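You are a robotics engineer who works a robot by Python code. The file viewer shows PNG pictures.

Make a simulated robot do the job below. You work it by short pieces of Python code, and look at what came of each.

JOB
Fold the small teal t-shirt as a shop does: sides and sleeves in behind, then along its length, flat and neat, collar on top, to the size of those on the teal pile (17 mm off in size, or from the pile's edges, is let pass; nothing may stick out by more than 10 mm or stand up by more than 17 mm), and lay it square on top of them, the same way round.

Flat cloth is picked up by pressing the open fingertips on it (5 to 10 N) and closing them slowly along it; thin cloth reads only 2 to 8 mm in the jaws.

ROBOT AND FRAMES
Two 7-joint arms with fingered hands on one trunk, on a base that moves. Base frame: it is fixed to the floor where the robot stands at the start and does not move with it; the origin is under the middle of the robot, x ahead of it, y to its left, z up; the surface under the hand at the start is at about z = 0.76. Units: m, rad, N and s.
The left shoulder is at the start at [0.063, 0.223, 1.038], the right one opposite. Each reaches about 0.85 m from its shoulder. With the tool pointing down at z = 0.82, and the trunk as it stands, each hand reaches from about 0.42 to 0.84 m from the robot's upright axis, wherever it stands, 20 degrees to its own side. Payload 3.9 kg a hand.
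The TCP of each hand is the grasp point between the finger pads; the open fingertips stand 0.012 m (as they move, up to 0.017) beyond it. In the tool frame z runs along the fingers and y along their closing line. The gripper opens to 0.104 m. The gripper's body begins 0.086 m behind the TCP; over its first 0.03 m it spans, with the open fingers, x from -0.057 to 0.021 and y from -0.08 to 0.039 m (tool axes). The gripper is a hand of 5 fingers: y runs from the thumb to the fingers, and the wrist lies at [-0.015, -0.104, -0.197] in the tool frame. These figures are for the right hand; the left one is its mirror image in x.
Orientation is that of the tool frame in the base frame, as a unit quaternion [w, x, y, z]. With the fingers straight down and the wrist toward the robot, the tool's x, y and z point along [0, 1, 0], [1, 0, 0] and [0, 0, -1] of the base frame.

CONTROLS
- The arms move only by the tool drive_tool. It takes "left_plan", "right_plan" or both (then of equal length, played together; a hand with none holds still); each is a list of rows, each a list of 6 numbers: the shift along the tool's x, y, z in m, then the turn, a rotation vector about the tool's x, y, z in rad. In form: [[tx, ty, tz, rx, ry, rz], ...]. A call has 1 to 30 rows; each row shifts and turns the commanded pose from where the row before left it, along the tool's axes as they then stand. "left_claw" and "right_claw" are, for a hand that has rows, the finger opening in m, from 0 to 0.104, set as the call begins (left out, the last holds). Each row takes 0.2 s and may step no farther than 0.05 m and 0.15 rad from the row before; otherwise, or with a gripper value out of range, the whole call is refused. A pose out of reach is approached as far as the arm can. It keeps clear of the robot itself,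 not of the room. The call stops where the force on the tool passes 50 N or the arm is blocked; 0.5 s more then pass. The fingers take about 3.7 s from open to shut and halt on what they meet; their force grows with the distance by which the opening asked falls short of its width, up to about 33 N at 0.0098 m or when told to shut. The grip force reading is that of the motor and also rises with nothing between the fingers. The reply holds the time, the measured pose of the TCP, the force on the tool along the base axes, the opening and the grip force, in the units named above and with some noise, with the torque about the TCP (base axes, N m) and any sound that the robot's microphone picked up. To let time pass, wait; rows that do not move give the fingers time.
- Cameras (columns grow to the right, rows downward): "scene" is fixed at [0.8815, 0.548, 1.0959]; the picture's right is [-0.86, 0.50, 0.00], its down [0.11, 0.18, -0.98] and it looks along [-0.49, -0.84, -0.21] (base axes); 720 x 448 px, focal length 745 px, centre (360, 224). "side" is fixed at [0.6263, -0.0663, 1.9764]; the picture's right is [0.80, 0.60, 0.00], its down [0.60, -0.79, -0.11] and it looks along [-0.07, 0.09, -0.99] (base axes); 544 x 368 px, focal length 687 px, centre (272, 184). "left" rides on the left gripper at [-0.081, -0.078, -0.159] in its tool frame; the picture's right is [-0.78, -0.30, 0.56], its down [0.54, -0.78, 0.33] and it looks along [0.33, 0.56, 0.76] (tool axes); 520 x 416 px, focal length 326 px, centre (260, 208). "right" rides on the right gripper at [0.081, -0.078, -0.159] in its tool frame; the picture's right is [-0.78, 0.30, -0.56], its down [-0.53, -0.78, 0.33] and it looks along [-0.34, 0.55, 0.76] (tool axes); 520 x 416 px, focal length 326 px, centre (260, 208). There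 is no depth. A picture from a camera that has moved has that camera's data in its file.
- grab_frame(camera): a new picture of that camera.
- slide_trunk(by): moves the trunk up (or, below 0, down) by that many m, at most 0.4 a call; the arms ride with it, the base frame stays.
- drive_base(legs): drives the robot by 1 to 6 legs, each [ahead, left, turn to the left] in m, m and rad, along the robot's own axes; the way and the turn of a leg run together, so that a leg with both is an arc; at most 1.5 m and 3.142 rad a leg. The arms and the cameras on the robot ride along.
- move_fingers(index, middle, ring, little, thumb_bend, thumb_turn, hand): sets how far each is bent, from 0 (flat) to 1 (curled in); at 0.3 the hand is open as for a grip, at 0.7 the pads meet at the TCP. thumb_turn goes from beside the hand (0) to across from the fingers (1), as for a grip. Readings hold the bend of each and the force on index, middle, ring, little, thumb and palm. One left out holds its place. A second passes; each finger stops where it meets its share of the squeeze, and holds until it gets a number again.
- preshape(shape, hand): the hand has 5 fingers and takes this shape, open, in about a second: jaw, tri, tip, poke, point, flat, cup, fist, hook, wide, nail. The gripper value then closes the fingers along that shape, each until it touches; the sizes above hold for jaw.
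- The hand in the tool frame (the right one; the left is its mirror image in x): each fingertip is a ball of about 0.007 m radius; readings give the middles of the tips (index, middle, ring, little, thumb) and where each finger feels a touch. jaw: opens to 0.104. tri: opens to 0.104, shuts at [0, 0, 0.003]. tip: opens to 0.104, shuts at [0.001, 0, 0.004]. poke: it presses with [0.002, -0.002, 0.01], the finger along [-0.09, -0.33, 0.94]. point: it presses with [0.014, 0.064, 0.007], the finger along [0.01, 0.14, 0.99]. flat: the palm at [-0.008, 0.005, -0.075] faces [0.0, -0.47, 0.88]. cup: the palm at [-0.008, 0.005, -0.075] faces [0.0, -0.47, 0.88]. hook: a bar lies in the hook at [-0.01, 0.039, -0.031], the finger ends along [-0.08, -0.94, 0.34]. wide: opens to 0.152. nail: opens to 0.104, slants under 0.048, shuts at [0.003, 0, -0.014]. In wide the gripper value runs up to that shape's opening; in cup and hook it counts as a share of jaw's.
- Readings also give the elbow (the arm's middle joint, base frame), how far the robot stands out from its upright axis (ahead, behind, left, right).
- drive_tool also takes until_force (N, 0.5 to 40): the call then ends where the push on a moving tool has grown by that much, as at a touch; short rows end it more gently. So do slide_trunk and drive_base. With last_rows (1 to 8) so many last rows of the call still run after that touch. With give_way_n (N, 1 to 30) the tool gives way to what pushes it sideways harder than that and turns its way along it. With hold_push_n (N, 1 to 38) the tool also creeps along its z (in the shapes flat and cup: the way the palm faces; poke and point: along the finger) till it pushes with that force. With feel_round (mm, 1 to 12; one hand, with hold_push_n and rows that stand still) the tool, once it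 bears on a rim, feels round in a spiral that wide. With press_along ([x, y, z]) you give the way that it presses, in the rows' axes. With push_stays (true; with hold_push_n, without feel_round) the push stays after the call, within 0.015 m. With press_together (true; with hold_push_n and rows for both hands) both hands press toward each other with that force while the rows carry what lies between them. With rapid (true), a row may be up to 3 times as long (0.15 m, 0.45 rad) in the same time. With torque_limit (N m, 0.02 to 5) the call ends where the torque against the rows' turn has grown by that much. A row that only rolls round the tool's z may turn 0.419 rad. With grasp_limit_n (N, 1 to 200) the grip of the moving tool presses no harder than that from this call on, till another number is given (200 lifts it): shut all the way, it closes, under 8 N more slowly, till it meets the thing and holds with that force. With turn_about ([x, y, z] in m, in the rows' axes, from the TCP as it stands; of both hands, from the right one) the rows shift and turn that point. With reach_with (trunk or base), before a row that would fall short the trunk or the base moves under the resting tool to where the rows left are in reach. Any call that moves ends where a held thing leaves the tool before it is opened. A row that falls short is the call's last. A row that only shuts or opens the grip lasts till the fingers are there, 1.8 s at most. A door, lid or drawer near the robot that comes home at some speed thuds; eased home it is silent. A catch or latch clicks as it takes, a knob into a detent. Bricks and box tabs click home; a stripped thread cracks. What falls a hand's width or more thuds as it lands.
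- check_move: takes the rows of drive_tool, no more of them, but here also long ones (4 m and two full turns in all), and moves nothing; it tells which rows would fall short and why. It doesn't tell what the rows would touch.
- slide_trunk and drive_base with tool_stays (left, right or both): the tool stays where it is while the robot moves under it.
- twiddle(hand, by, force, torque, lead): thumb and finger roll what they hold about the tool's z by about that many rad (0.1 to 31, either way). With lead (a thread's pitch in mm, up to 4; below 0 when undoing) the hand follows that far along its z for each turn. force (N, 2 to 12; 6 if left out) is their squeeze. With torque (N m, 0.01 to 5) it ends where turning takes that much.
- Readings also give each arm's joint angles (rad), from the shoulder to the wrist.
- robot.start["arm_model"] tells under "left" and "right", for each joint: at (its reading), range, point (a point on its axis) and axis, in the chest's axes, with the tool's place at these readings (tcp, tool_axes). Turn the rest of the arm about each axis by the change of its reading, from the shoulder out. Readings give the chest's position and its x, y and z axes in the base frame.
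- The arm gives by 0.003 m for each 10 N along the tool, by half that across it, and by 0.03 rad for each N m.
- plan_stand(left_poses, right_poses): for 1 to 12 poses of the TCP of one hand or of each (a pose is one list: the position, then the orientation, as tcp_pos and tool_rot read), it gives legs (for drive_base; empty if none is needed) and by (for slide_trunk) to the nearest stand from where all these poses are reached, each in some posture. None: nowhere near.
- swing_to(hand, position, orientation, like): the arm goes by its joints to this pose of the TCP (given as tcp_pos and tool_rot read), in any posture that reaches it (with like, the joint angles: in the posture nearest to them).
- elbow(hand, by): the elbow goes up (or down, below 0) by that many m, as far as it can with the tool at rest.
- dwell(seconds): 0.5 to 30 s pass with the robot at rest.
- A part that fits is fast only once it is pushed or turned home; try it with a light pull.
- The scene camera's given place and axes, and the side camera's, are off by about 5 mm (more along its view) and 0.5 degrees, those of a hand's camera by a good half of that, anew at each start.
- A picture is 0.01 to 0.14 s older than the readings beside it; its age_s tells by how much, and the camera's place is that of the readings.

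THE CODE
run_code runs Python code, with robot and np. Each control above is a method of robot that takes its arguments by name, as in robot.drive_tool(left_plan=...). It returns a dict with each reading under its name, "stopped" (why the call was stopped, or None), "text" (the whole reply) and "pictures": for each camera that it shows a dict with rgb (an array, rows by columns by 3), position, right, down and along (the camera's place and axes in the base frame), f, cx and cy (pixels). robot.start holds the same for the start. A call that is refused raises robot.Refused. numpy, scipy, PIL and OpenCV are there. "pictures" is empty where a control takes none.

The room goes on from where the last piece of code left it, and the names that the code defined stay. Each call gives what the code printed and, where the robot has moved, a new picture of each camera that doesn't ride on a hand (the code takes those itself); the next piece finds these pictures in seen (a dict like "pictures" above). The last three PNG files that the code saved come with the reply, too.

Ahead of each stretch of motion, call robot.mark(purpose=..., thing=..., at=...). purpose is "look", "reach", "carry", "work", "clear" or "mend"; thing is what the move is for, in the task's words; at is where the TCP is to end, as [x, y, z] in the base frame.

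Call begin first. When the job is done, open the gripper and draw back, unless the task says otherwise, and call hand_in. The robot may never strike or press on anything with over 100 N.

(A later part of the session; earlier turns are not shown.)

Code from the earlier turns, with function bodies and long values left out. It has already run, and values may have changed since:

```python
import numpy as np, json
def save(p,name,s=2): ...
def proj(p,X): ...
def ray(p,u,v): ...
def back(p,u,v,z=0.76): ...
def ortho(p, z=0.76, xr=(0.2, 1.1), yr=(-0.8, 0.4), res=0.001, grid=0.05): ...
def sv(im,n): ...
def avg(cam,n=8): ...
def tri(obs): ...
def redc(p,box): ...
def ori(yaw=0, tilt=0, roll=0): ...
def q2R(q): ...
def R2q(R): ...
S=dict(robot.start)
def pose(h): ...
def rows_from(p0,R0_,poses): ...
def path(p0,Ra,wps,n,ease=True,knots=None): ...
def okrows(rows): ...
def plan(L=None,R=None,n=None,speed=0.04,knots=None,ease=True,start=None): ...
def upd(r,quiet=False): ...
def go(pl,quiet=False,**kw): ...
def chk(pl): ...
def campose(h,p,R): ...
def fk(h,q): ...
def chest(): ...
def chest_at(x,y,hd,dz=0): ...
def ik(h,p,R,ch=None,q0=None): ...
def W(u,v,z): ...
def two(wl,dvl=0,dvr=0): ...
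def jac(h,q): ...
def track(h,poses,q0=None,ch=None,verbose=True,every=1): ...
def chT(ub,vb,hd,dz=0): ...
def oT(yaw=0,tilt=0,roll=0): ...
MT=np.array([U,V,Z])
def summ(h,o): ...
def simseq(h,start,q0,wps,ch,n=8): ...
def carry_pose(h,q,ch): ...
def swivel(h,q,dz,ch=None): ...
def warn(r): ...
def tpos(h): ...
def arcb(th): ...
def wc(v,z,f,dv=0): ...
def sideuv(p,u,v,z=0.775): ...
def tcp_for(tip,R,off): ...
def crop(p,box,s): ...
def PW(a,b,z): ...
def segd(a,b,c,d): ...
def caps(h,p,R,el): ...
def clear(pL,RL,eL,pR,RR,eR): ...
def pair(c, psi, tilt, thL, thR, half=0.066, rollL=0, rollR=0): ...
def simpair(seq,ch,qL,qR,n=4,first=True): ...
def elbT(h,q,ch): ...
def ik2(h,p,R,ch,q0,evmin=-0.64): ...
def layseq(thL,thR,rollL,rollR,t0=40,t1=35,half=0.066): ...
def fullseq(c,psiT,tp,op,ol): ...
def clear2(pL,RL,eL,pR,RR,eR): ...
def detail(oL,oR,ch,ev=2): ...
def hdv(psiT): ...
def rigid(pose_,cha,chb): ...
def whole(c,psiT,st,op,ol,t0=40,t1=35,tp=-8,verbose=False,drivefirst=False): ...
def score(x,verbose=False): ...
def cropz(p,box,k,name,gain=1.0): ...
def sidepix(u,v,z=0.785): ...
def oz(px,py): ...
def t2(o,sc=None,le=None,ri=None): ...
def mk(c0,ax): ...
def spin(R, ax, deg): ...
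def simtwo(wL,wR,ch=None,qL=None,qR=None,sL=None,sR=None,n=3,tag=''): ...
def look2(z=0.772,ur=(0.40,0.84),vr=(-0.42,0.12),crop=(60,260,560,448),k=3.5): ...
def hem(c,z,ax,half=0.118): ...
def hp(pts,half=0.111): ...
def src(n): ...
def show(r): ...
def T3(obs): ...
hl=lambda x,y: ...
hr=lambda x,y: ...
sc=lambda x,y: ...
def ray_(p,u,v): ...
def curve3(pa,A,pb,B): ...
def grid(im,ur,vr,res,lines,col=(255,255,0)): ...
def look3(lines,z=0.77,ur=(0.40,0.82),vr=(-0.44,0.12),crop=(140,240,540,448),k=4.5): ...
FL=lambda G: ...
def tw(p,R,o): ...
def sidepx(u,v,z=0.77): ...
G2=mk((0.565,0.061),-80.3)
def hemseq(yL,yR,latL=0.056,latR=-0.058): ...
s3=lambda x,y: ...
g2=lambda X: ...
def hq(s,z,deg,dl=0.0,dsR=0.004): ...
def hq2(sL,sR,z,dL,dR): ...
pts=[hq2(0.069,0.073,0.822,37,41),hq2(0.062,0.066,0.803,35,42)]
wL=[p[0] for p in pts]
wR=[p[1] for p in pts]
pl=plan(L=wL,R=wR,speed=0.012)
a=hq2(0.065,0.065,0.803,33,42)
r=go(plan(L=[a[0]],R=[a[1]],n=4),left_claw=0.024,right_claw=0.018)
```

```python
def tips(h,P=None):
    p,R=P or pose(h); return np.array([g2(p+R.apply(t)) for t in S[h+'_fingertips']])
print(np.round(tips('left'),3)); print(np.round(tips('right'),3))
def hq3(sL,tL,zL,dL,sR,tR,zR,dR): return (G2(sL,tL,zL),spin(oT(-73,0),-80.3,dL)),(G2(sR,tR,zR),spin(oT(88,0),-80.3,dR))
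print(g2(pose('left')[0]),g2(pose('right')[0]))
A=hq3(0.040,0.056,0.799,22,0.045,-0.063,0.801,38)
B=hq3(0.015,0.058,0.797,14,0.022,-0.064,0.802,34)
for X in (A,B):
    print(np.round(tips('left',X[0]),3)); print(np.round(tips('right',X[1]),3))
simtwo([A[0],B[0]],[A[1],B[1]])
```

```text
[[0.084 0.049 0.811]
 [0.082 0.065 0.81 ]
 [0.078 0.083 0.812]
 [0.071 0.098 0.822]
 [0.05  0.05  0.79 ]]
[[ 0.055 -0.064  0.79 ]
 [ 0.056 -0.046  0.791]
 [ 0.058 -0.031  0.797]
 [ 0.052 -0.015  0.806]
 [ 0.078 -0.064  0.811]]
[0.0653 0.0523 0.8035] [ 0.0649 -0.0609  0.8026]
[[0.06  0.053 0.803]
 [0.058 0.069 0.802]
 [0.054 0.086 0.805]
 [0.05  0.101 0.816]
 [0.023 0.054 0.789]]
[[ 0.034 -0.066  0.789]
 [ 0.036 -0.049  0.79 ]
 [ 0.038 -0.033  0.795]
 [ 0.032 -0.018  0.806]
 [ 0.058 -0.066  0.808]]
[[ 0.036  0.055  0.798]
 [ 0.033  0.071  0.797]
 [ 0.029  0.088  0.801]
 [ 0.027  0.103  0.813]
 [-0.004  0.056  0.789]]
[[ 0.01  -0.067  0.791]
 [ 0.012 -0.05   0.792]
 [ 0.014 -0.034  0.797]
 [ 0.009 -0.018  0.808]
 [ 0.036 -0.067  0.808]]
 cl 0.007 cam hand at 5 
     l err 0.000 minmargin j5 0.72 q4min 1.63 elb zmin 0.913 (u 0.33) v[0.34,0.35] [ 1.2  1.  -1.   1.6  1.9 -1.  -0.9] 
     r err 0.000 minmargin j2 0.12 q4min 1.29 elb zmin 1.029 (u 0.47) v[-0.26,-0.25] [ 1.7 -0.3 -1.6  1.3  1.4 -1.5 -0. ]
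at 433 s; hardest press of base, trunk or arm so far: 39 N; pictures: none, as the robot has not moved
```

```python
for dL,dR in [(33,42),(28,42),(24,42),(28,36),(22,30),(20,46)]:
    A=hq3(0.036,0.057,0.799,dL,0.040,-0.064,0.800,dR)
    print(dL,dR,np.round(tips('left',A[0])[[0,4]],3).tolist(),np.round(tips('right',A[1])[[0,4]],3).tolist())
    simtwo([A[0]],[A[1]])
```

```text
33 42 [[0.055, 0.054, 0.806], [0.021, 0.055, 0.786]] [[0.03, -0.067, 0.787], [0.053, -0.067, 0.808]]
 cl 0.020 cam hand at 0 
     l err 0.000 minmargin j5 0.61 q4min 1.58 elb zmin 0.904 (u 0.32) v[0.34,0.34] [ 1.   1.  -0.8  1.6  2.2 -0.9 -1.2] 
     r err 0.000 minmargin j2 0.08 q4min 1.24 elb zmin 1.034 (u 0.47) v[-0.25,-0.24] [ 1.7 -0.3 -1.6  1.2  1.4 -1.6 -0. ]
28 42 [[0.056, 0.054, 0.805], [0.02, 0.055, 0.787]] [[0.03, -0.067, 0.787], [0.053, -0.067, 0.808]]
 cl 0.016 cam hand at 2 
     l err 0.000 minmargin j5 0.68 q4min 1.60 elb zmin 0.908 (u 0.32) v[0.34,0.35] [ 1.   1.  -0.9  1.6  2.2 -0.9 -1.1] 
     r err 0.000 minmargin j2 0.08 q4min 1.24 elb zmin 1.034 (u 0.47) v[-0.25,-0.24] [ 1.7 -0.3 -1.6  1.2  1.4 -1.6 -0. ]
24 42 [[0.056, 0.054, 0.803], [0.019, 0.055, 0.788]] [[0.03, -0.067, 0.787], [0.053, -0.067, 0.808]]
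 cl 0.008 cam hand at 2 
     l err 0.000 minmargin j5 0.70 q4min 1.62 elb zmin 0.911 (u 0.33) v[0.34,0.35] [ 1.1  1.  -1.   1.6  2.1 -0.9 -1. ] 
     r err 0.000 minmargin j2 0.08 q4min 1.24 elb zmin 1.034 (u 0.47) v[-0.25,-0.24] [ 1.7 -0.3 -1.6  1.2  1.4 -1.6 -0. ]
28 36 [[0.056, 0.054, 0.805], [0.02, 0.055, 0.787]] [[0.029, -0.067, 0.788], [0.054, -0.067, 0.807]]
 cl 0.021 cam hand at 0 
     l err 0.000 minmargin j5 0.68 q4min 1.60 elb zmin 0.908 (u 0.32) v[0.34,0.35] [ 1.   1.  -0.9  1.6  2.2 -0.9 -1.1] 
     r err 0.000 minmargin j2 0.15 q4min 1.32 elb zmin 1.030 (u 0.48) v[-0.26,-0.26] [ 1.7 -0.2 -1.6  1.3  1.4 -1.5 -0. ]
22 30 [[0.056, 0.054, 0.803], [0.019, 0.055, 0.789]] [[0.028, -0.067, 0.789], [0.054, -0.067, 0.806]]
 cl 0.021 cam hand at 0 
     l err 0.000 minmargin j5 0.72 q4min 1.62 elb zmin 0.913 (u 0.33) v[0.34,0.35] [ 1.1  1.  -1.   1.6  2.  -0.9 -1. ] 
     r err 0.000 minmargin j2 0.18 q4min 1.35 elb zmin 1.023 (u 0.48) v[-0.29,-0.27] [ 1.7 -0.2 -1.6  1.4  1.4 -1.4  0. ]
20 46 [[0.056, 0.054, 0.802], [0.018, 0.055, 0.79]] [[0.031, -0.067, 0.786], [0.052, -0.067, 0.809]]
 cl -0.008 cam hand at 2 
     l err 0.000 minmargin j5 0.73 q4min 1.63 elb zmin 0.915 (u 0.33) v[0.34,0.34] [ 1.1  1.  -1.   1.6  2.  -1.  -0.9] 
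     r err 0.000 minmargin j2 0.03 q4min 1.17 elb zmin 1.036 (u 0.46) v[-0.25,-0.22] [ 1.7 -0.4 -1.7  1.2  1.4 -1.6 -0. ]
at 433 s; hardest press of base, trunk or arm so far: 39 N; pictures: none, as the robot has not moved
```

```python
A=hq3(0.036,0.057,0.799,22,0.040,-0.064,0.799,30)
pl=plan(L=[A[0]],R=[A[1]],n=7)
r=robot.check_move(**pl); print(r['text'][:200])
assert 'every row' in r['text']
robot.mark(purpose='work',thing='hem of the teal t-shirt, laid over toward the collar',at=A[0][0].tolist())
go(pl)
Q=look3(FL(G2),vr=(-0.30,0.16),crop=(200,220,620,448),k=3.5)
```

```text
every row is in reach
left fingertips at the last pose, as now bent (base frame): [[0.62, 0.091, 0.803], [0.636, 0.098, 0.802], [0.651, 0.106, 0.805], [0.664, 0.115, 0.816], [0.611, 0.127, 0.789]]
rig
t 435.0 stopped stopped in row 7 (right hand): the held thing left the tool; the commanded pose is now the measured one
L T[0.6266 0.035  0.7989] F[-0.3  0.3  0.1] gap 0.0245 grip 0.1 elbowT [0.33 0.35 0.93]
R T[0.5083 0.0109 0.7994] F[-0.1  0.2  1.2] gap 0.0189 grip 0.0 elbowT [ 0.48 -0.29  1.02]
WARN ['stopped in row 7 (right hand): the held thing left the tool; the commanded pose is now the measured one']
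at 435 s; hardest press of base, trunk or arm so far: 39 N; pictures: scene, side, a.png, h.png, o1.png
```

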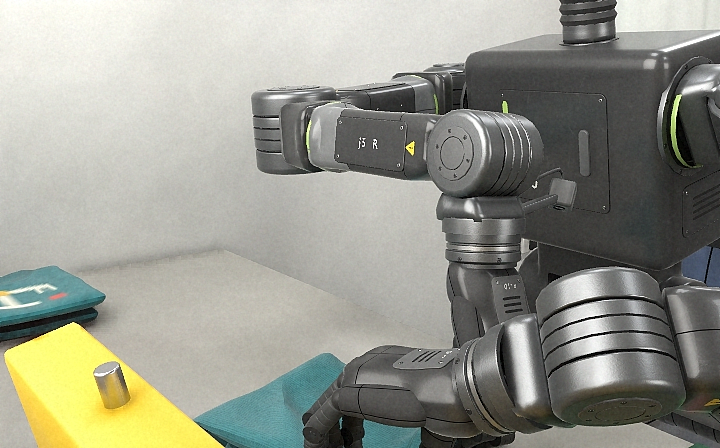

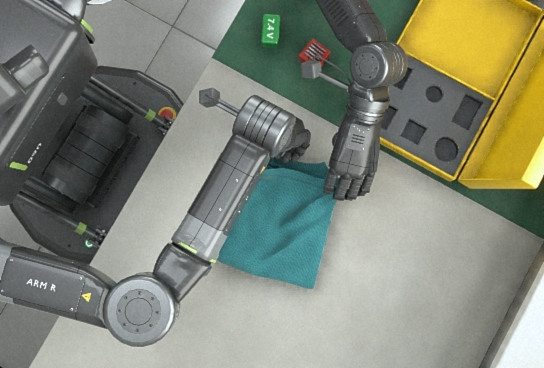

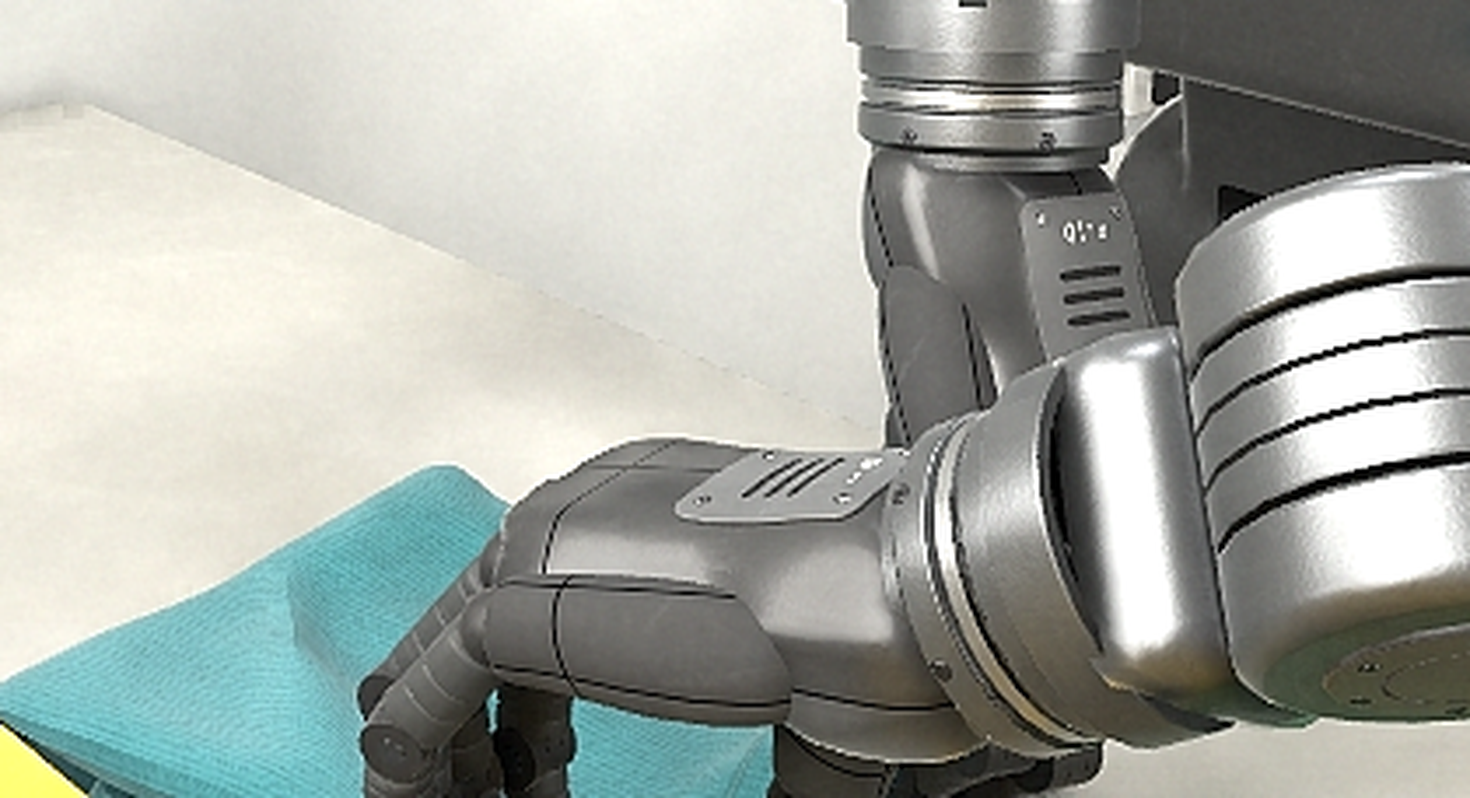

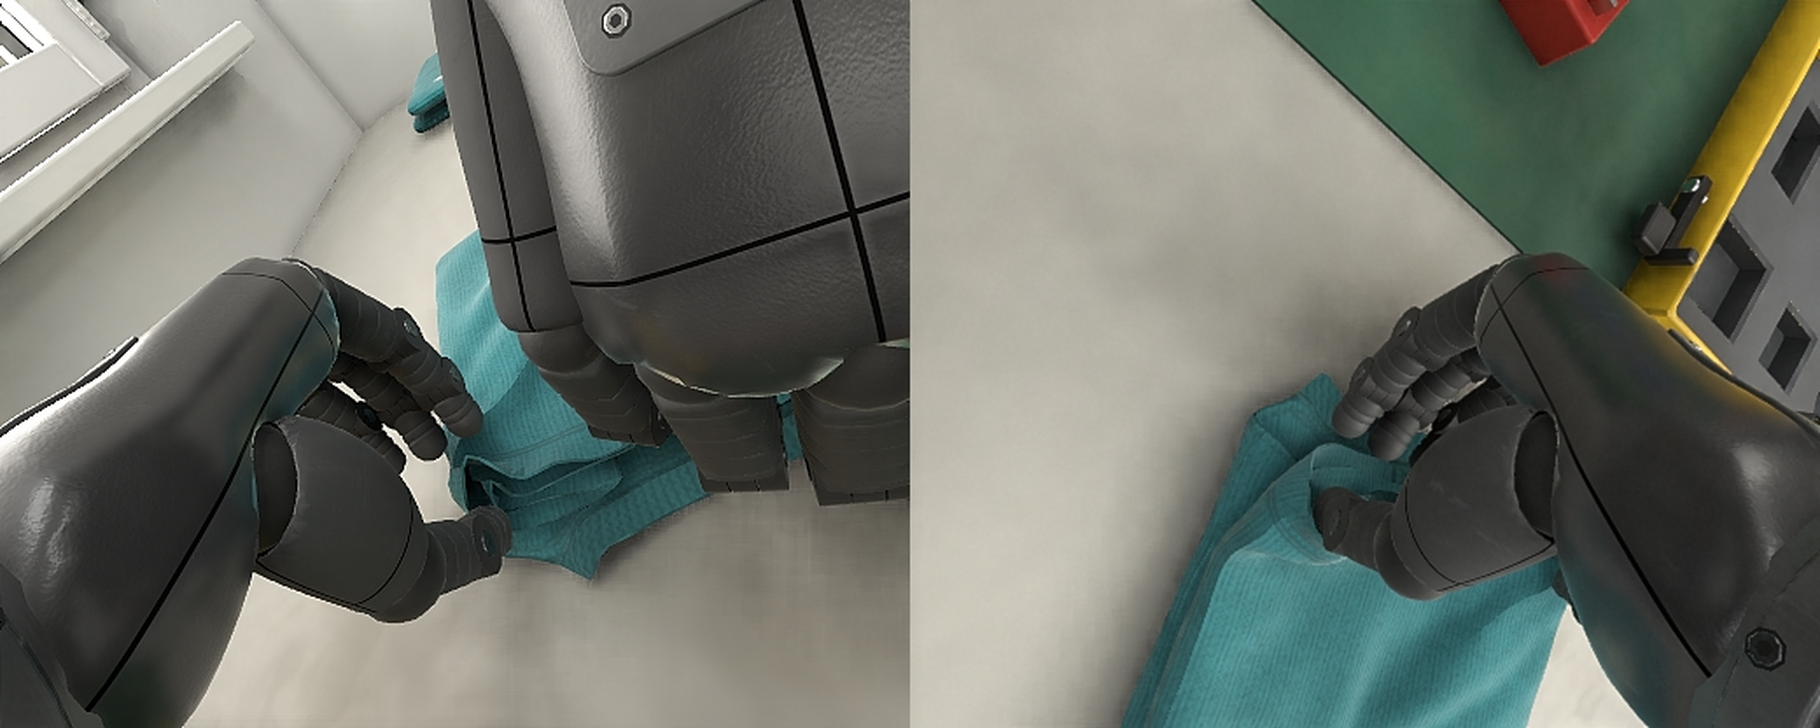

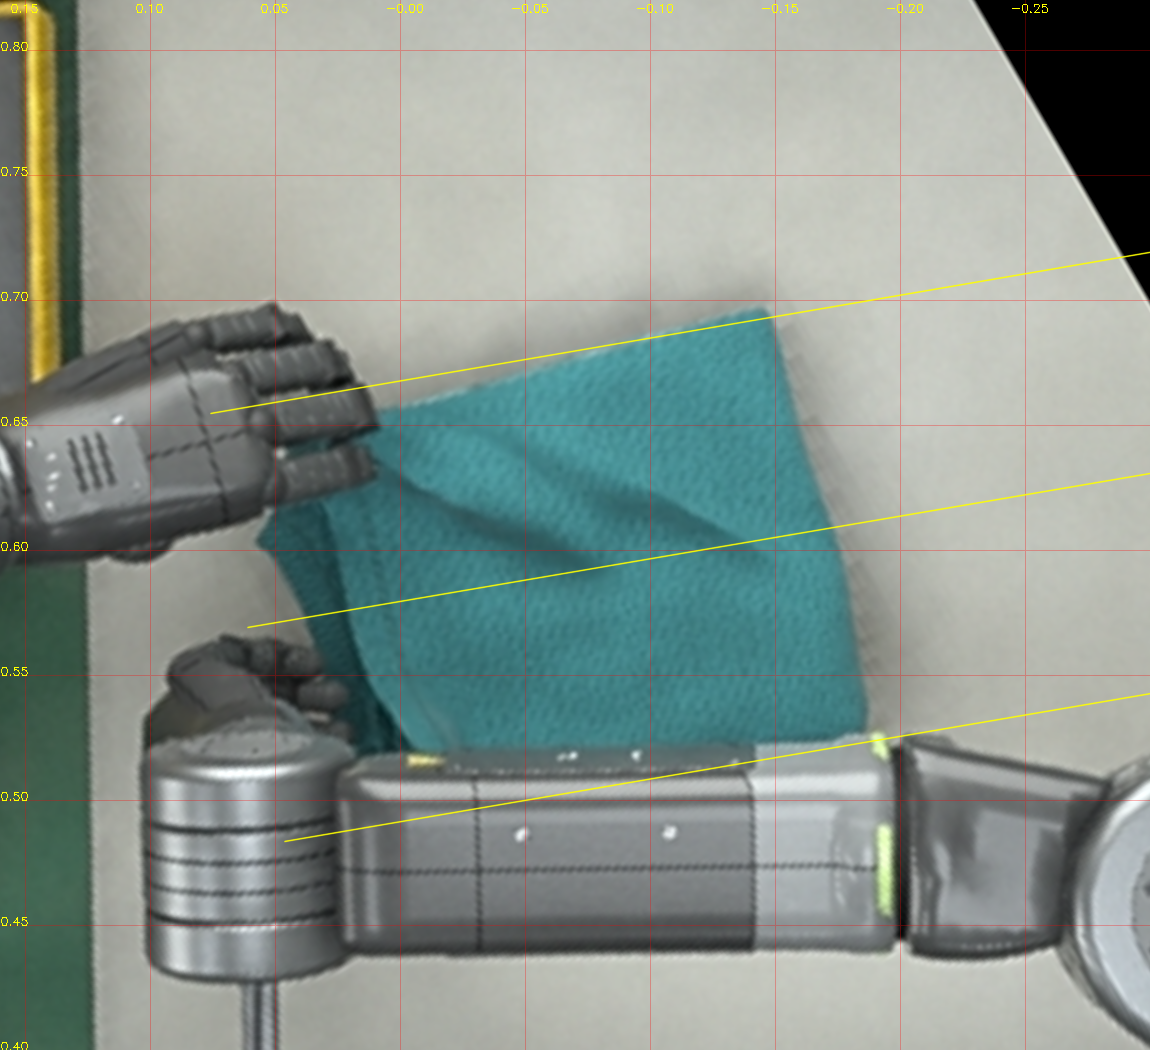

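```python
A=hq3(0.022,0.060,0.812,20,0.012,-0.066,0.799,26)
wL=[A[0],(G2(0.02,0.085,0.86),oT(-76,12)),(G2(0.02,0.10,0.89),oT(-78,8))]
wR=[A[1],(G2(0.0,-0.085,0.85),spin(oT(80,0),-80.3,10)),(G2(0.06,-0.15,0.90),oT(20,0))]
simtwo(wL,wR,n=5)
for yaw in (0,-30):
    wR=[A[1],(G2(0.0,-0.085,0.85),spin(oT(80,0),-80.3,10)),(G2(0.10,-0.13,0.90),oT(yaw,0))]
    simtwo(wL,wR,n=5)
```

```text
cl 0.020 cam hand at 4 
     l err 0.000 minmargin j6 0.69 q4min 1.44 elb zmin 0.934 (u 0.33) v[0.32,0.35] [ 1.5  0.8 -1.1  1.4  1.9 -1.3 -0.8] 
     r err 0.000 minmargin j6 0.17 q4min 1.37 elb zmin 1.015 (u 0.48) v[-0.35,-0.27] [ 1.8 -0.  -1.4  2.1  1.  -1.8  1.7]
 cl 0.020 cam hand at 4 
     l err 0.000 minmargin j6 0.69 q4min 1.44 elb zmin 0.934 (u 0.33) v[0.32,0.35] [ 1.5  0.8 -1.1  1.4  1.9 -1.3 -0.8] 
     r err 0.000 minmargin j6 0.14 q4min 1.37 elb zmin 1.015 (u 0.48) v[-0.35,-0.27] [ 1.9  0.  -1.5  2.1  1.2 -1.9  2. ]
 cl 0.020 cam hand at 4 
     l err 0.000 minmargin j6 0.69 q4min 1.44 elb zmin 0.934 (u 0.33) v[0.32,0.35] [ 1.5  0.8 -1.1  1.4  1.9 -1.3 -0.8] 
     r err 0.000 minmargin j6 0.04 q4min 1.37 elb zmin 1.015 (u 0.48) v[-0.34,-0.27] [ 2.  -0.1 -1.6  1.9  1.5 -2.   2.5]
at 435 s; hardest press of base, trunk or arm so far: 39 N; pictures: none, as the robot has not moved
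```

```python
wL=[A[0],(G2(0.02,0.085,0.86),oT(-76,12)),(G2(0.015,0.10,0.885),oT(-78,8))]
wR=[A[1],(G2(0.0,-0.085,0.845),spin(oT(80,0),-80.3,10)),(G2(0.05,-0.145,0.885),oT(40,0))]
pl=plan(L=wL,R=wR,n=16,knots=[0,0.3,0.6,1])
r=robot.check_move(**pl); print(r['text'][:100])
assert 'every row' in r['text']
robot.mark(purpose='clear',thing='hem of the teal t-shirt',at=wR[-1][0].tolist())
go(pl,left_claw=0.033,right_claw=0.026)
Q=look3(FL(G2),vr=(-0.30,0.16),crop=(150,280,500,448),k=4.5)
```

```text
every row is in reach
left fingertips at the last pose, as now bent (base frame): [[0.654, 0.124, 0.
t 438.7 stopped None
L T[0.6662 0.0632 0.885 ] F[-0.1  0.3 -0.1] gap 0.0318 grip 0.0 elbowT [0.39 0.32 0.99]
R T[ 0.431  -0.0128  0.8856] F[0.5 0.3 0.4] gap 0.0266 grip 0.1 elbowT [ 0.49 -0.37  1.08]
at 439 s; hardest press of base, trunk or arm so far: 39 N; pictures: scene, side, a.png, h.png, o1.png
```

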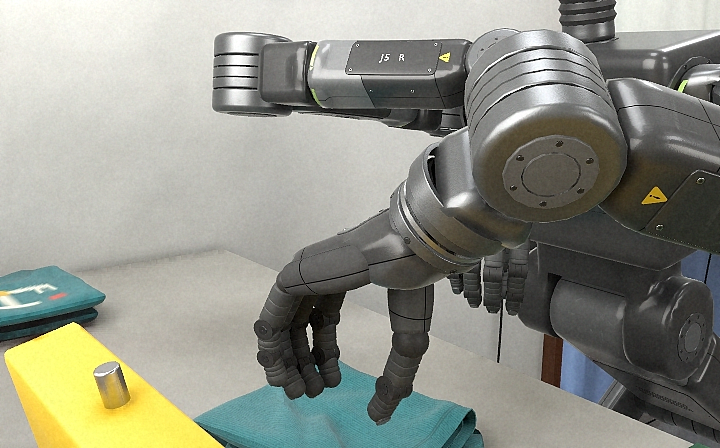

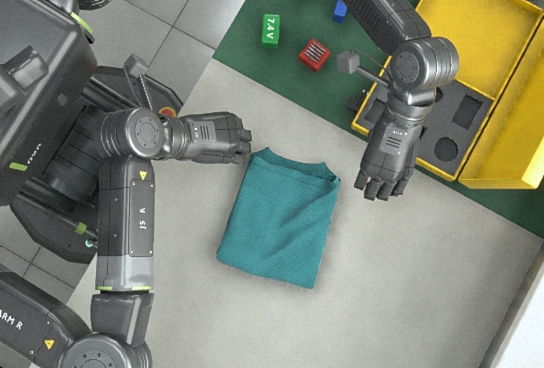

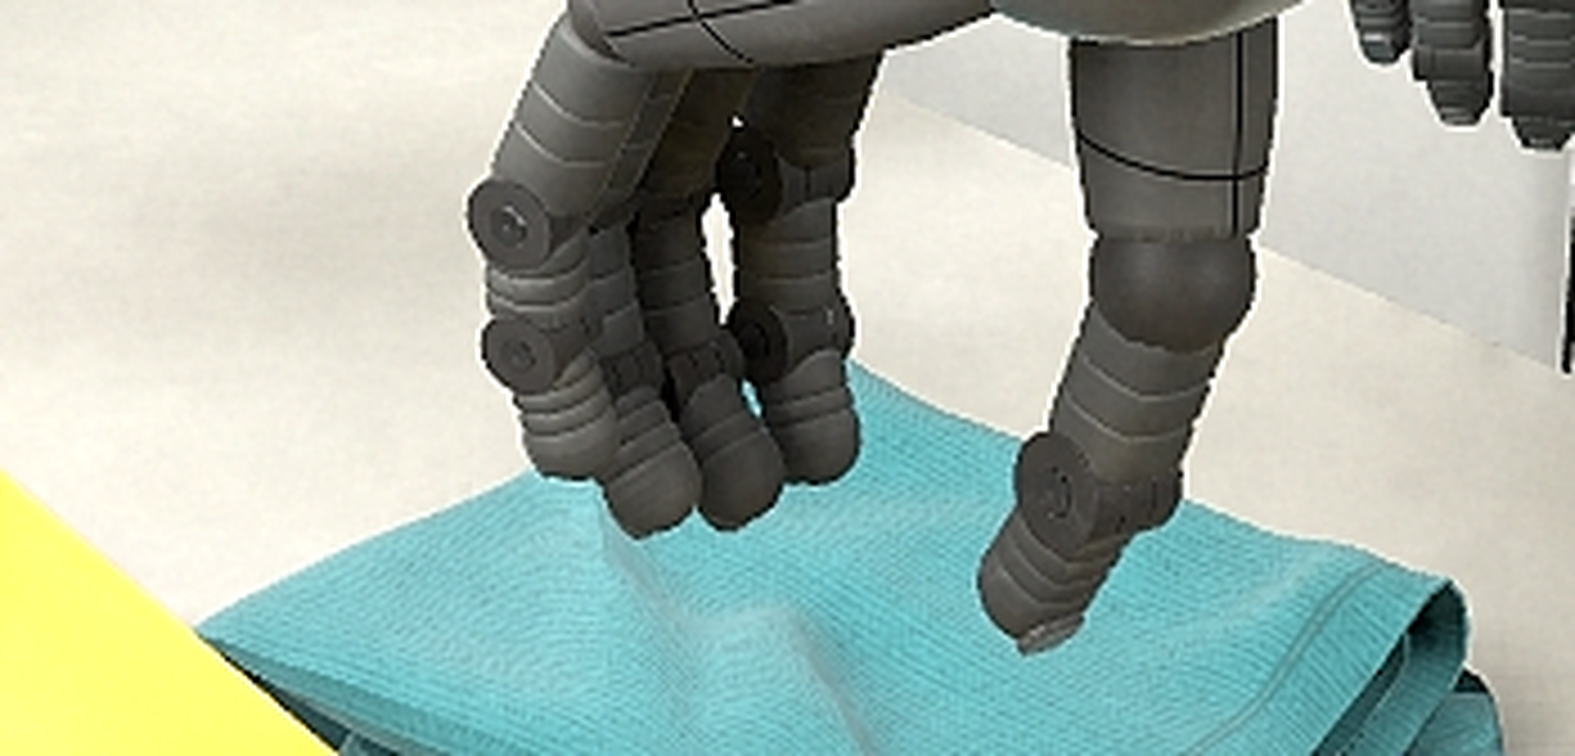

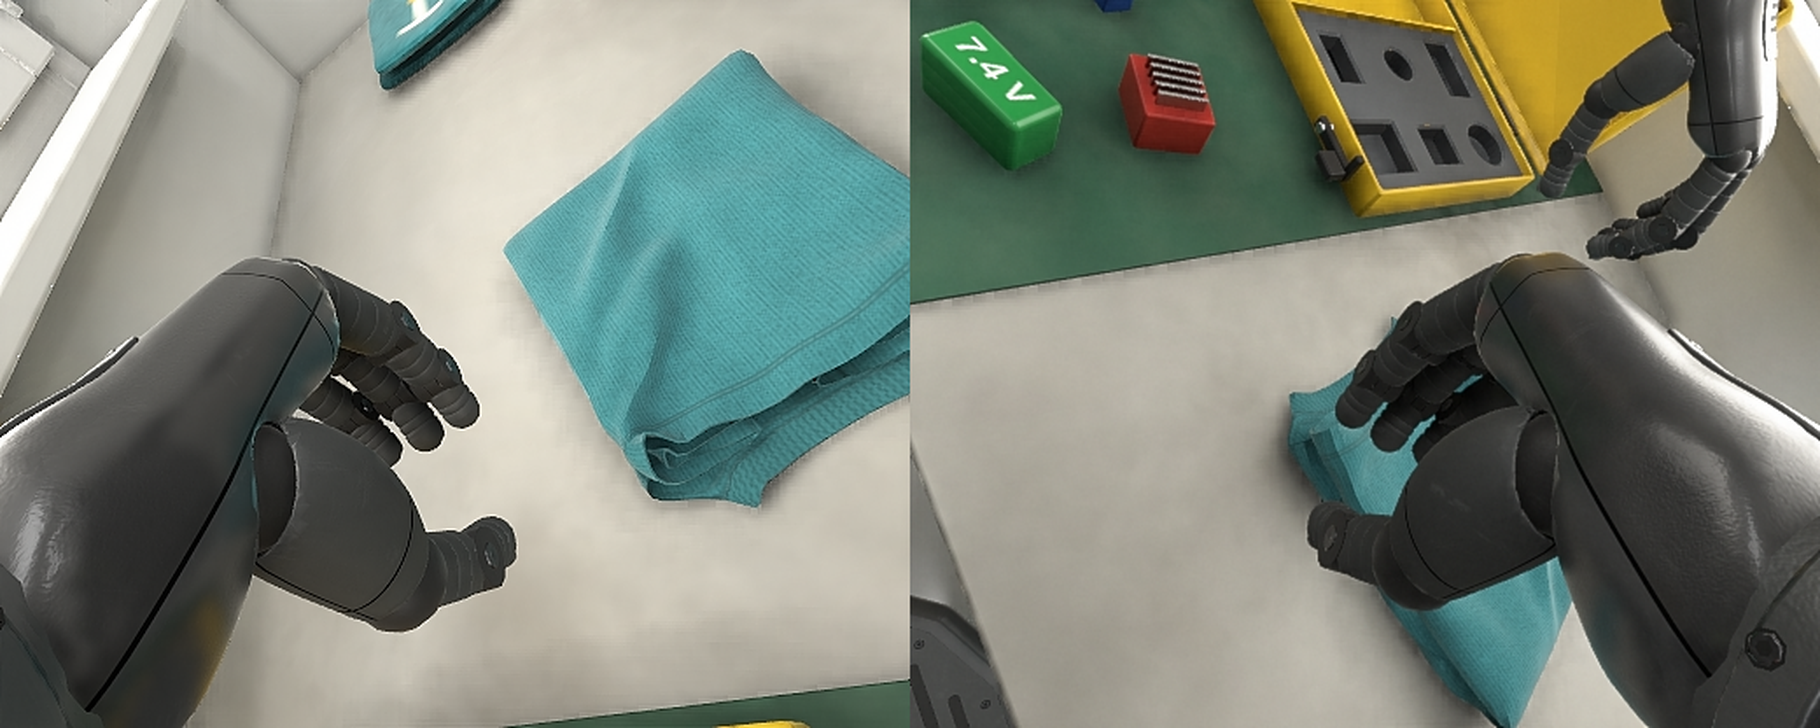

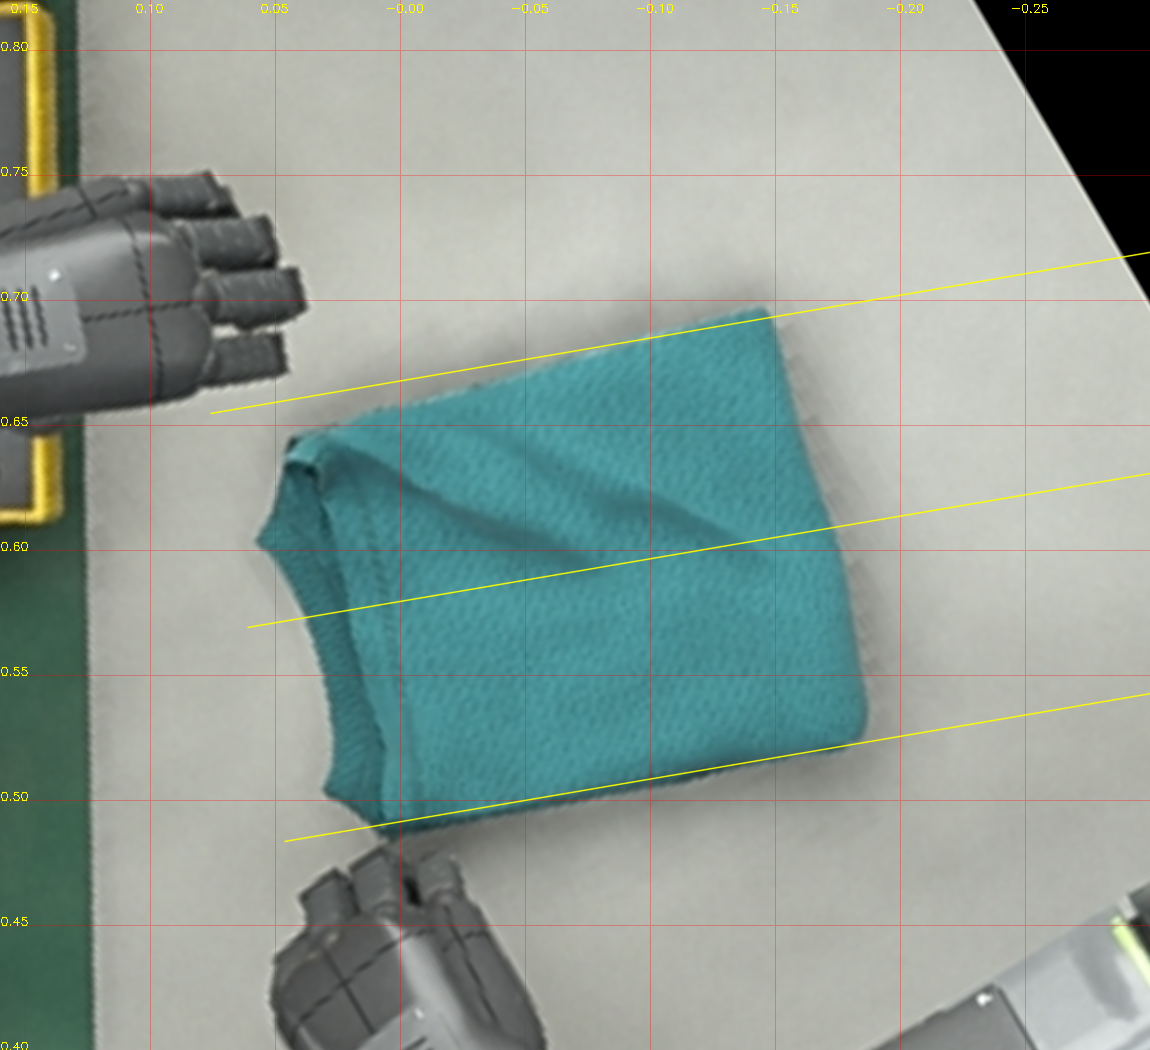

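```python
cropz(Q['left'],(270,10,520,310),4.5,'a.png',1.2)
cropz(Q['scene'],(180,340,500,448),5,'b.png',1.3)
cropz(Q['side'],(200,130,360,305),7,'c.png',1.3)
```

```text
at 439 s; hardest press of base, trunk or arm so far: 39 N; pictures: a.png, b.png, c.png
```

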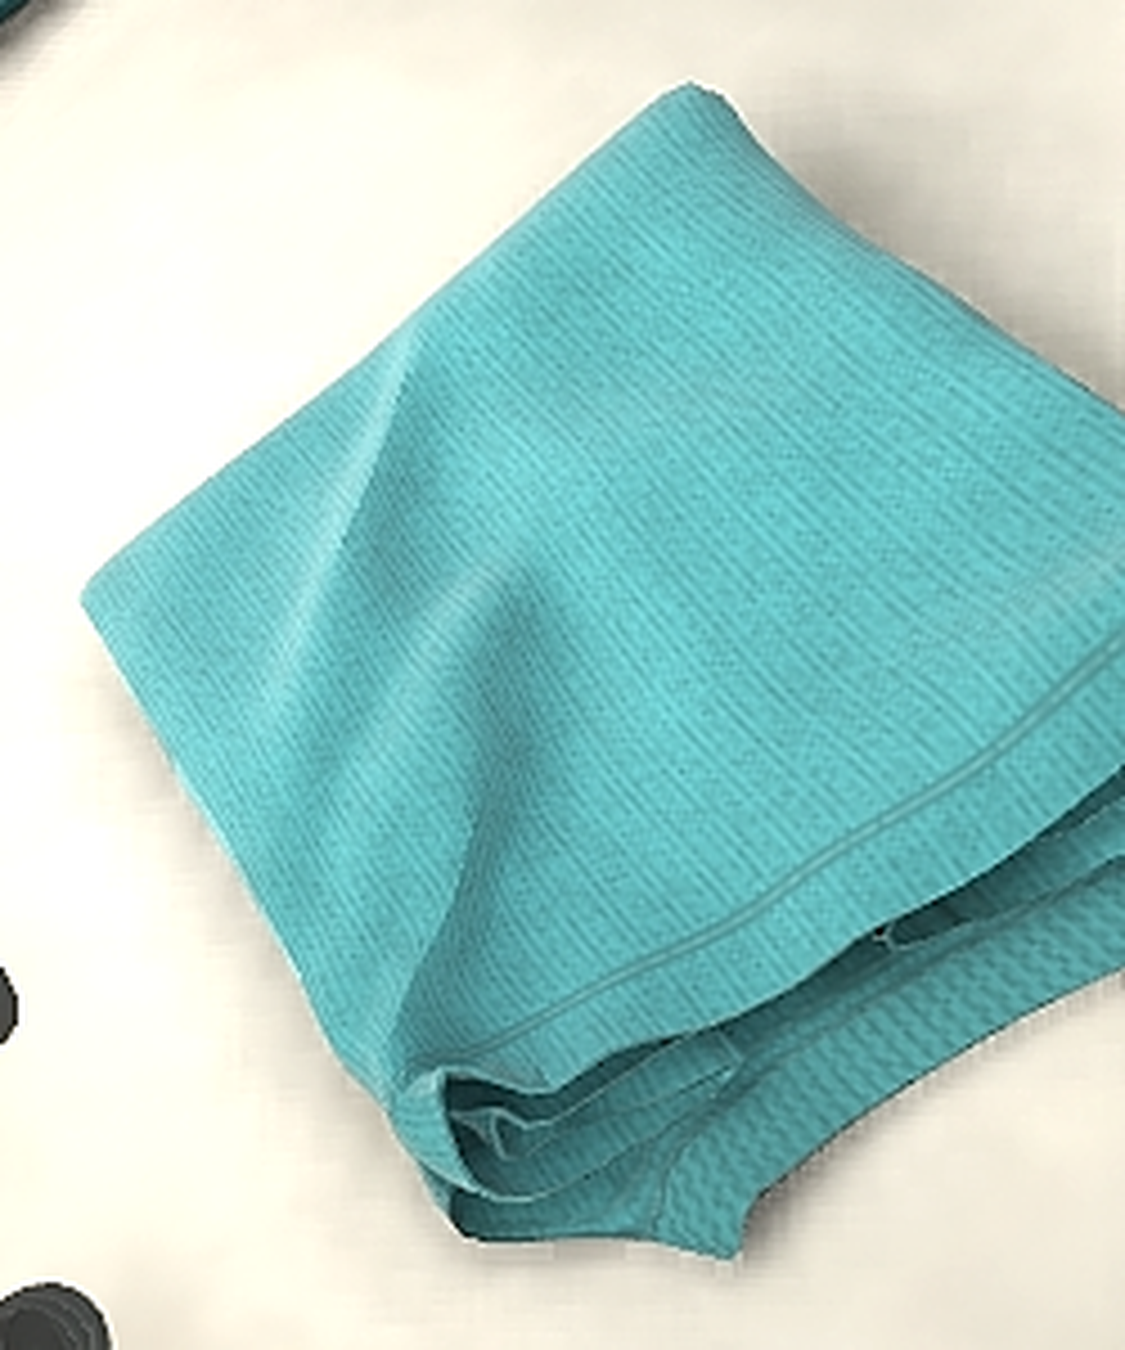

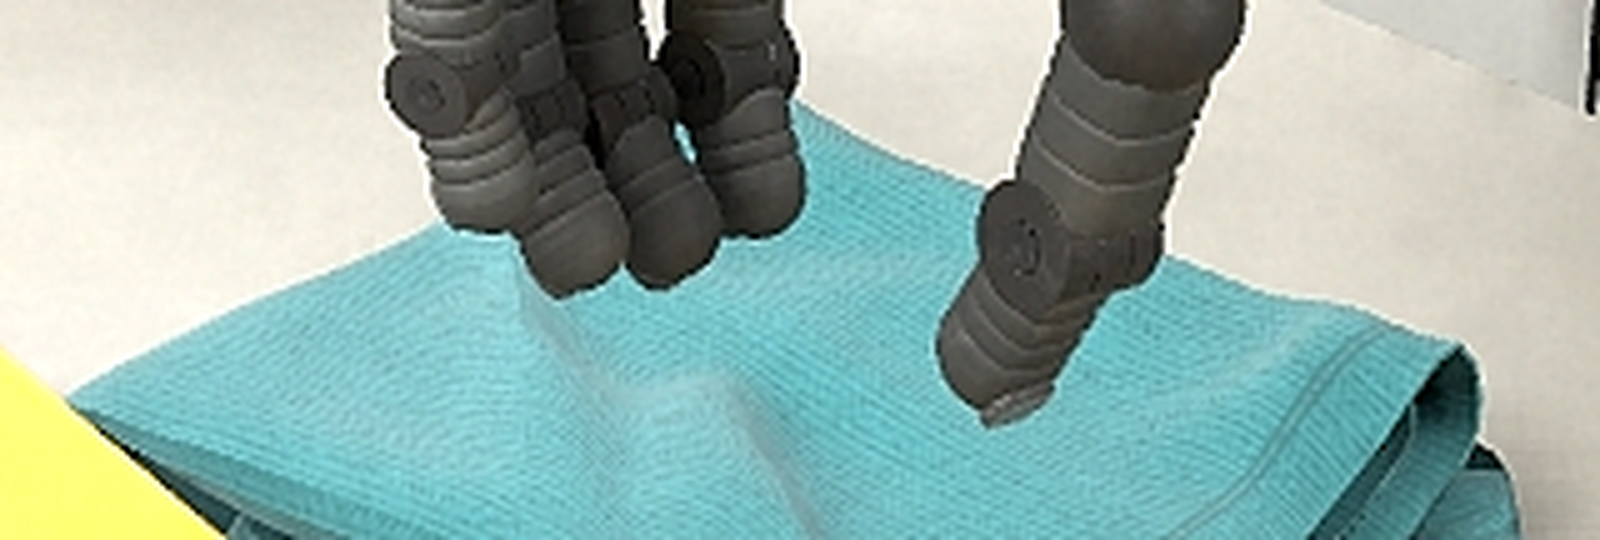

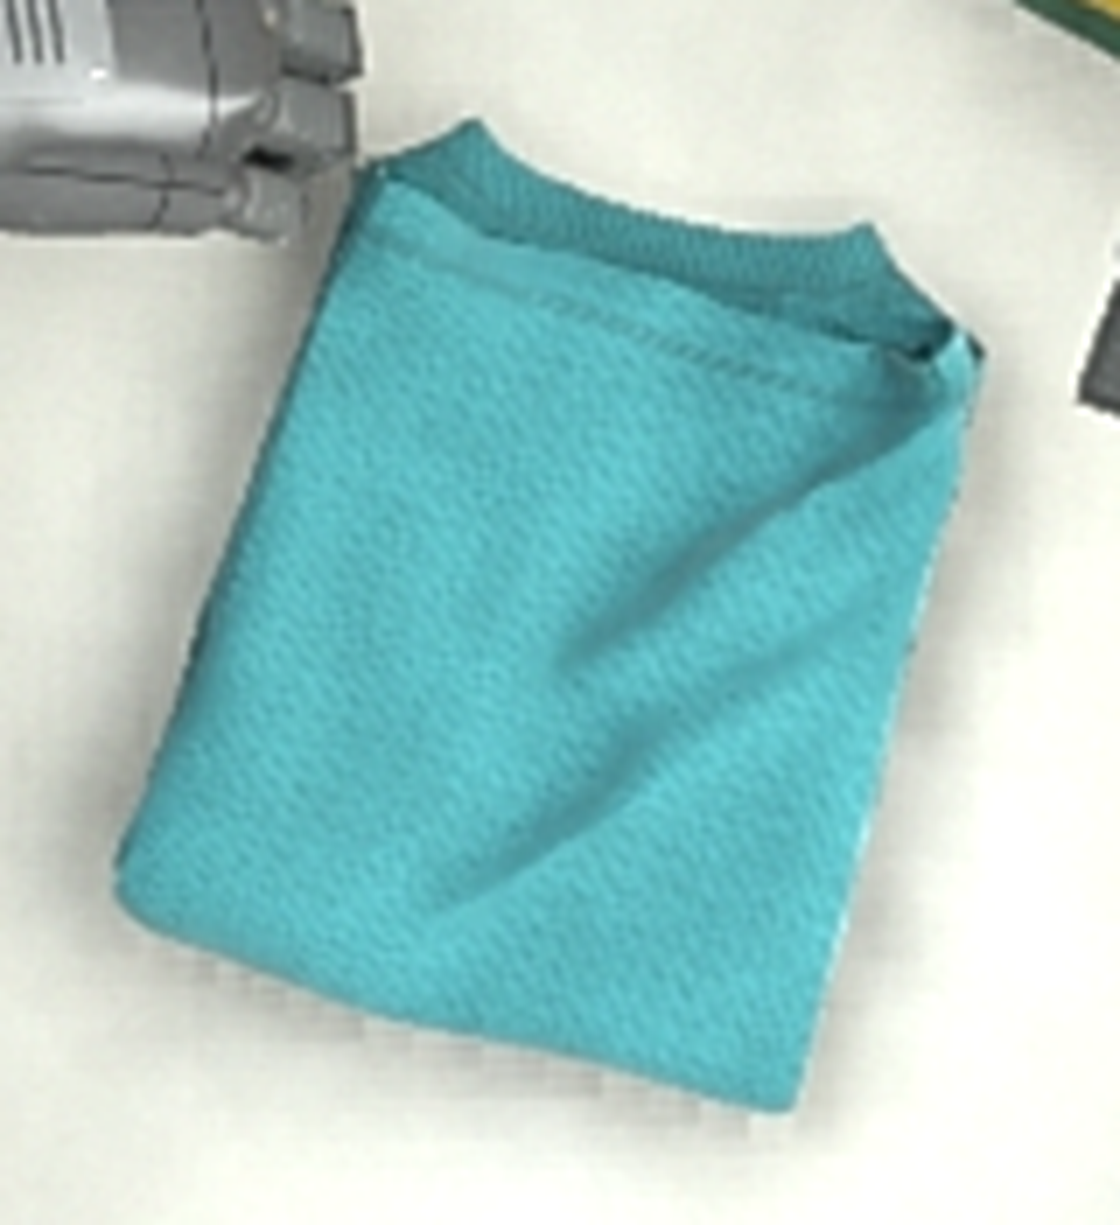

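```python
la=lambda x,y:(Q['left'],270+x/4.5,10+y/4.5); sb=lambda x,y:(Q['scene'],180+x/5,340+y/5); sd=lambda x,y:(Q['side'],200+x/7,130+y/7)
def TG(nm,obs):
    X,e=tri(obs); print(nm,'uv',np.round(MT@X,4),'G2',np.round(g2(X),4),[x.tolist() for x in e]); return X
TG('far fold',[la(83,600),sd(795,1108),sb(68,398)])
TG('near fold',[la(695,83),sd(122,893)])
TG('far collar tip',[la(735,1258),sd(868,222)])
TG('far shoulder',[la(465,1237),sd(985,350)])
TG('far hem curl',[la(442,1072),sd(935,362)])
TG('ridge1 end',[la(535,560),sd(560,665),sb(725,368)])
TG('ridge2',[la(415,340),sd(480,895),sb(515,262)])
TG('near hem corner',[sd(378,180),sb(1460,345)])
```

```text
far fold uv [ 0.6926 -0.1426  0.7839] G2 [0.2222 0.0915 0.7839] [[-1.9, -1.1], [-2.0, -2.5], [-4.1, 2.5]]
near fold uv [ 0.5237 -0.1817  0.7921] G2 [ 0.2323 -0.0816  0.7921] [[-5.1, 3.1], [-2.3, -1.7]]
far collar tip uv [0.6017 0.0591 0.7575] G2 [0.0081 0.0358 0.7575] [[-2.9, 1.6], [-1.3, -0.4]]
far shoulder uv [0.644  0.0446 0.7602] G2 [0.0295 0.0751 0.7602] [[-2.2, 1.7], [-1.3, -0.1]]
far hem curl uv [0.6321 0.0297 0.7968] G2 [0.0422 0.0609 0.7968] [[-4.3, 3.1], [-2.3, -0.4]]
ridge1 end uv [ 0.5894 -0.0798  0.7856] G2 [1.429e-01 3.000e-04 7.856e-01] [[-4.1, 1.9], [-2.0, -1.0], [0.0, 0.3]]
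ridge2 uv [ 0.5978 -0.1407  0.7928] G2 [ 0.2043 -0.0016  0.7928] [[-3.5, 10.2], [-4.1, -0.9], [-1.3, -6.2]]
near hem corner uv [0.4913 0.0038 0.7935] G2 [ 0.044  -0.0823  0.7935] [[-0.5, -1.8], [-3.6, 0.4]]
at 439 s; hardest press of base, trunk or arm so far: 39 N; pictures: none, as the robot has not moved
```

```python
AX=-76.5
G3=mk((0.6065-0.23*np.cos(np.radians(AX)),-0.165-0.23*np.sin(np.radians(AX))),AX)
c3=G3(0,0,0); g3=lambda X: np.array([(X-c3)@hdv(AX),(X-c3)@hdv(AX+90),X[2]])
for nm,p in dict(farfold=(0.691,-0.145),nearfold=(0.522,-0.184),ftip=(0.600,0.058),ntip=(0.500,0.029),fsh=(0.641,0.044),nsh=(0.482,0.005)).items(): print(nm,np.round(g3(W(*p,0.77)),3))
MID={'left':np.array([0.0105,0.0235,0.004]),'right':np.array([-0.0112,0.0205,0.004])}
print(S['left_fingertips'],S['right_fingertips'])
pL=[tw(G2(0.055,0.035,0.80),oT(-78,4),MID['left']),tw(G2(0.052,0.058,0.779),oT(-78,2),MID['left'])]
for yaw in (13,25,40):
    pR=[tw(G2(0.066,-0.068,0.81),oT(yaw,0),MID['right']),tw(G2(0.066,-0.068,0.779),oT(yaw,0),MID['right'])]
    st=simtwo(pL,pR,n=4,tag='yaw %d'%yaw)
```

```text
farfold [0.23  0.087 0.77 ]
nearfold [ 0.229 -0.087  0.77 ]
ftip [0.012 0.046 0.77 ]
ntip [ 0.016 -0.058  0.77 ]
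fsh [0.035 0.082 0.77 ]
nsh [ 0.036 -0.081  0.77 ]
[[-0.0061, 0.023, 0.0034], [0.0109, 0.0226, 0.0038], [0.0277, 0.0243, -0.0009], [0.043, 0.0253, -0.0117], [0.0002, -0.0239, 0.0033]] [[0.0051, 0.0203, 0.0038], [-0.0114, 0.0206, 0.0036], [-0.0279, 0.021, 0.0001], [-0.042, 0.0229, -0.0118], [0.0, -0.0208, 0.0026]]
yaw 13 cl 0.042 hand fing at 3 
     l err 0.000 minmargin j4 0.73 q4min 1.54 elb zmin 0.953 (u 0.36) v[0.33,0.34] [ 1.3  0.9 -1.1  1.7  1.7 -1.1 -0.7] 
     r err 0.000 minmargin j2 0.36 q4min 1.94 elb zmin 1.022 (u 0.49) v[-0.36,-0.33] [ 1.7 -0.  -1.7  1.9  0.8 -1.6  1.8]
yaw 25 cl 0.041 hand fing at 3 
     l err 0.000 minmargin j4 0.73 q4min 1.54 elb zmin 0.953 (u 0.36) v[0.33,0.34] [ 1.3  0.9 -1.1  1.7  1.7 -1.1 -0.7] 
     r err 0.000 minmargin j4 0.39 q4min 1.99 elb zmin 1.019 (u 0.49) v[-0.36,-0.36] [ 1.7  0.  -1.7  2.   0.8 -1.4  1.6]
yaw 40 cl 0.040 hand fing at 3 
     l err 0.000 minmargin j4 0.73 q4min 1.54 elb zmin 0.953 (u 0.36) v[0.33,0.34] [ 1.3  0.9 -1.1  1.7  1.7 -1.1 -0.7] 
     r err 0.000 minmargin j4 0.38 q4min 2.02 elb zmin 1.013 (u 0.49) v[-0.39,-0.37] [ 1.7  0.1 -1.7  2.   0.8 -1.3  1.3]
at 439 s; hardest press of base, trunk or arm so far: 39 N; pictures: none, as the robot has not moved
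```

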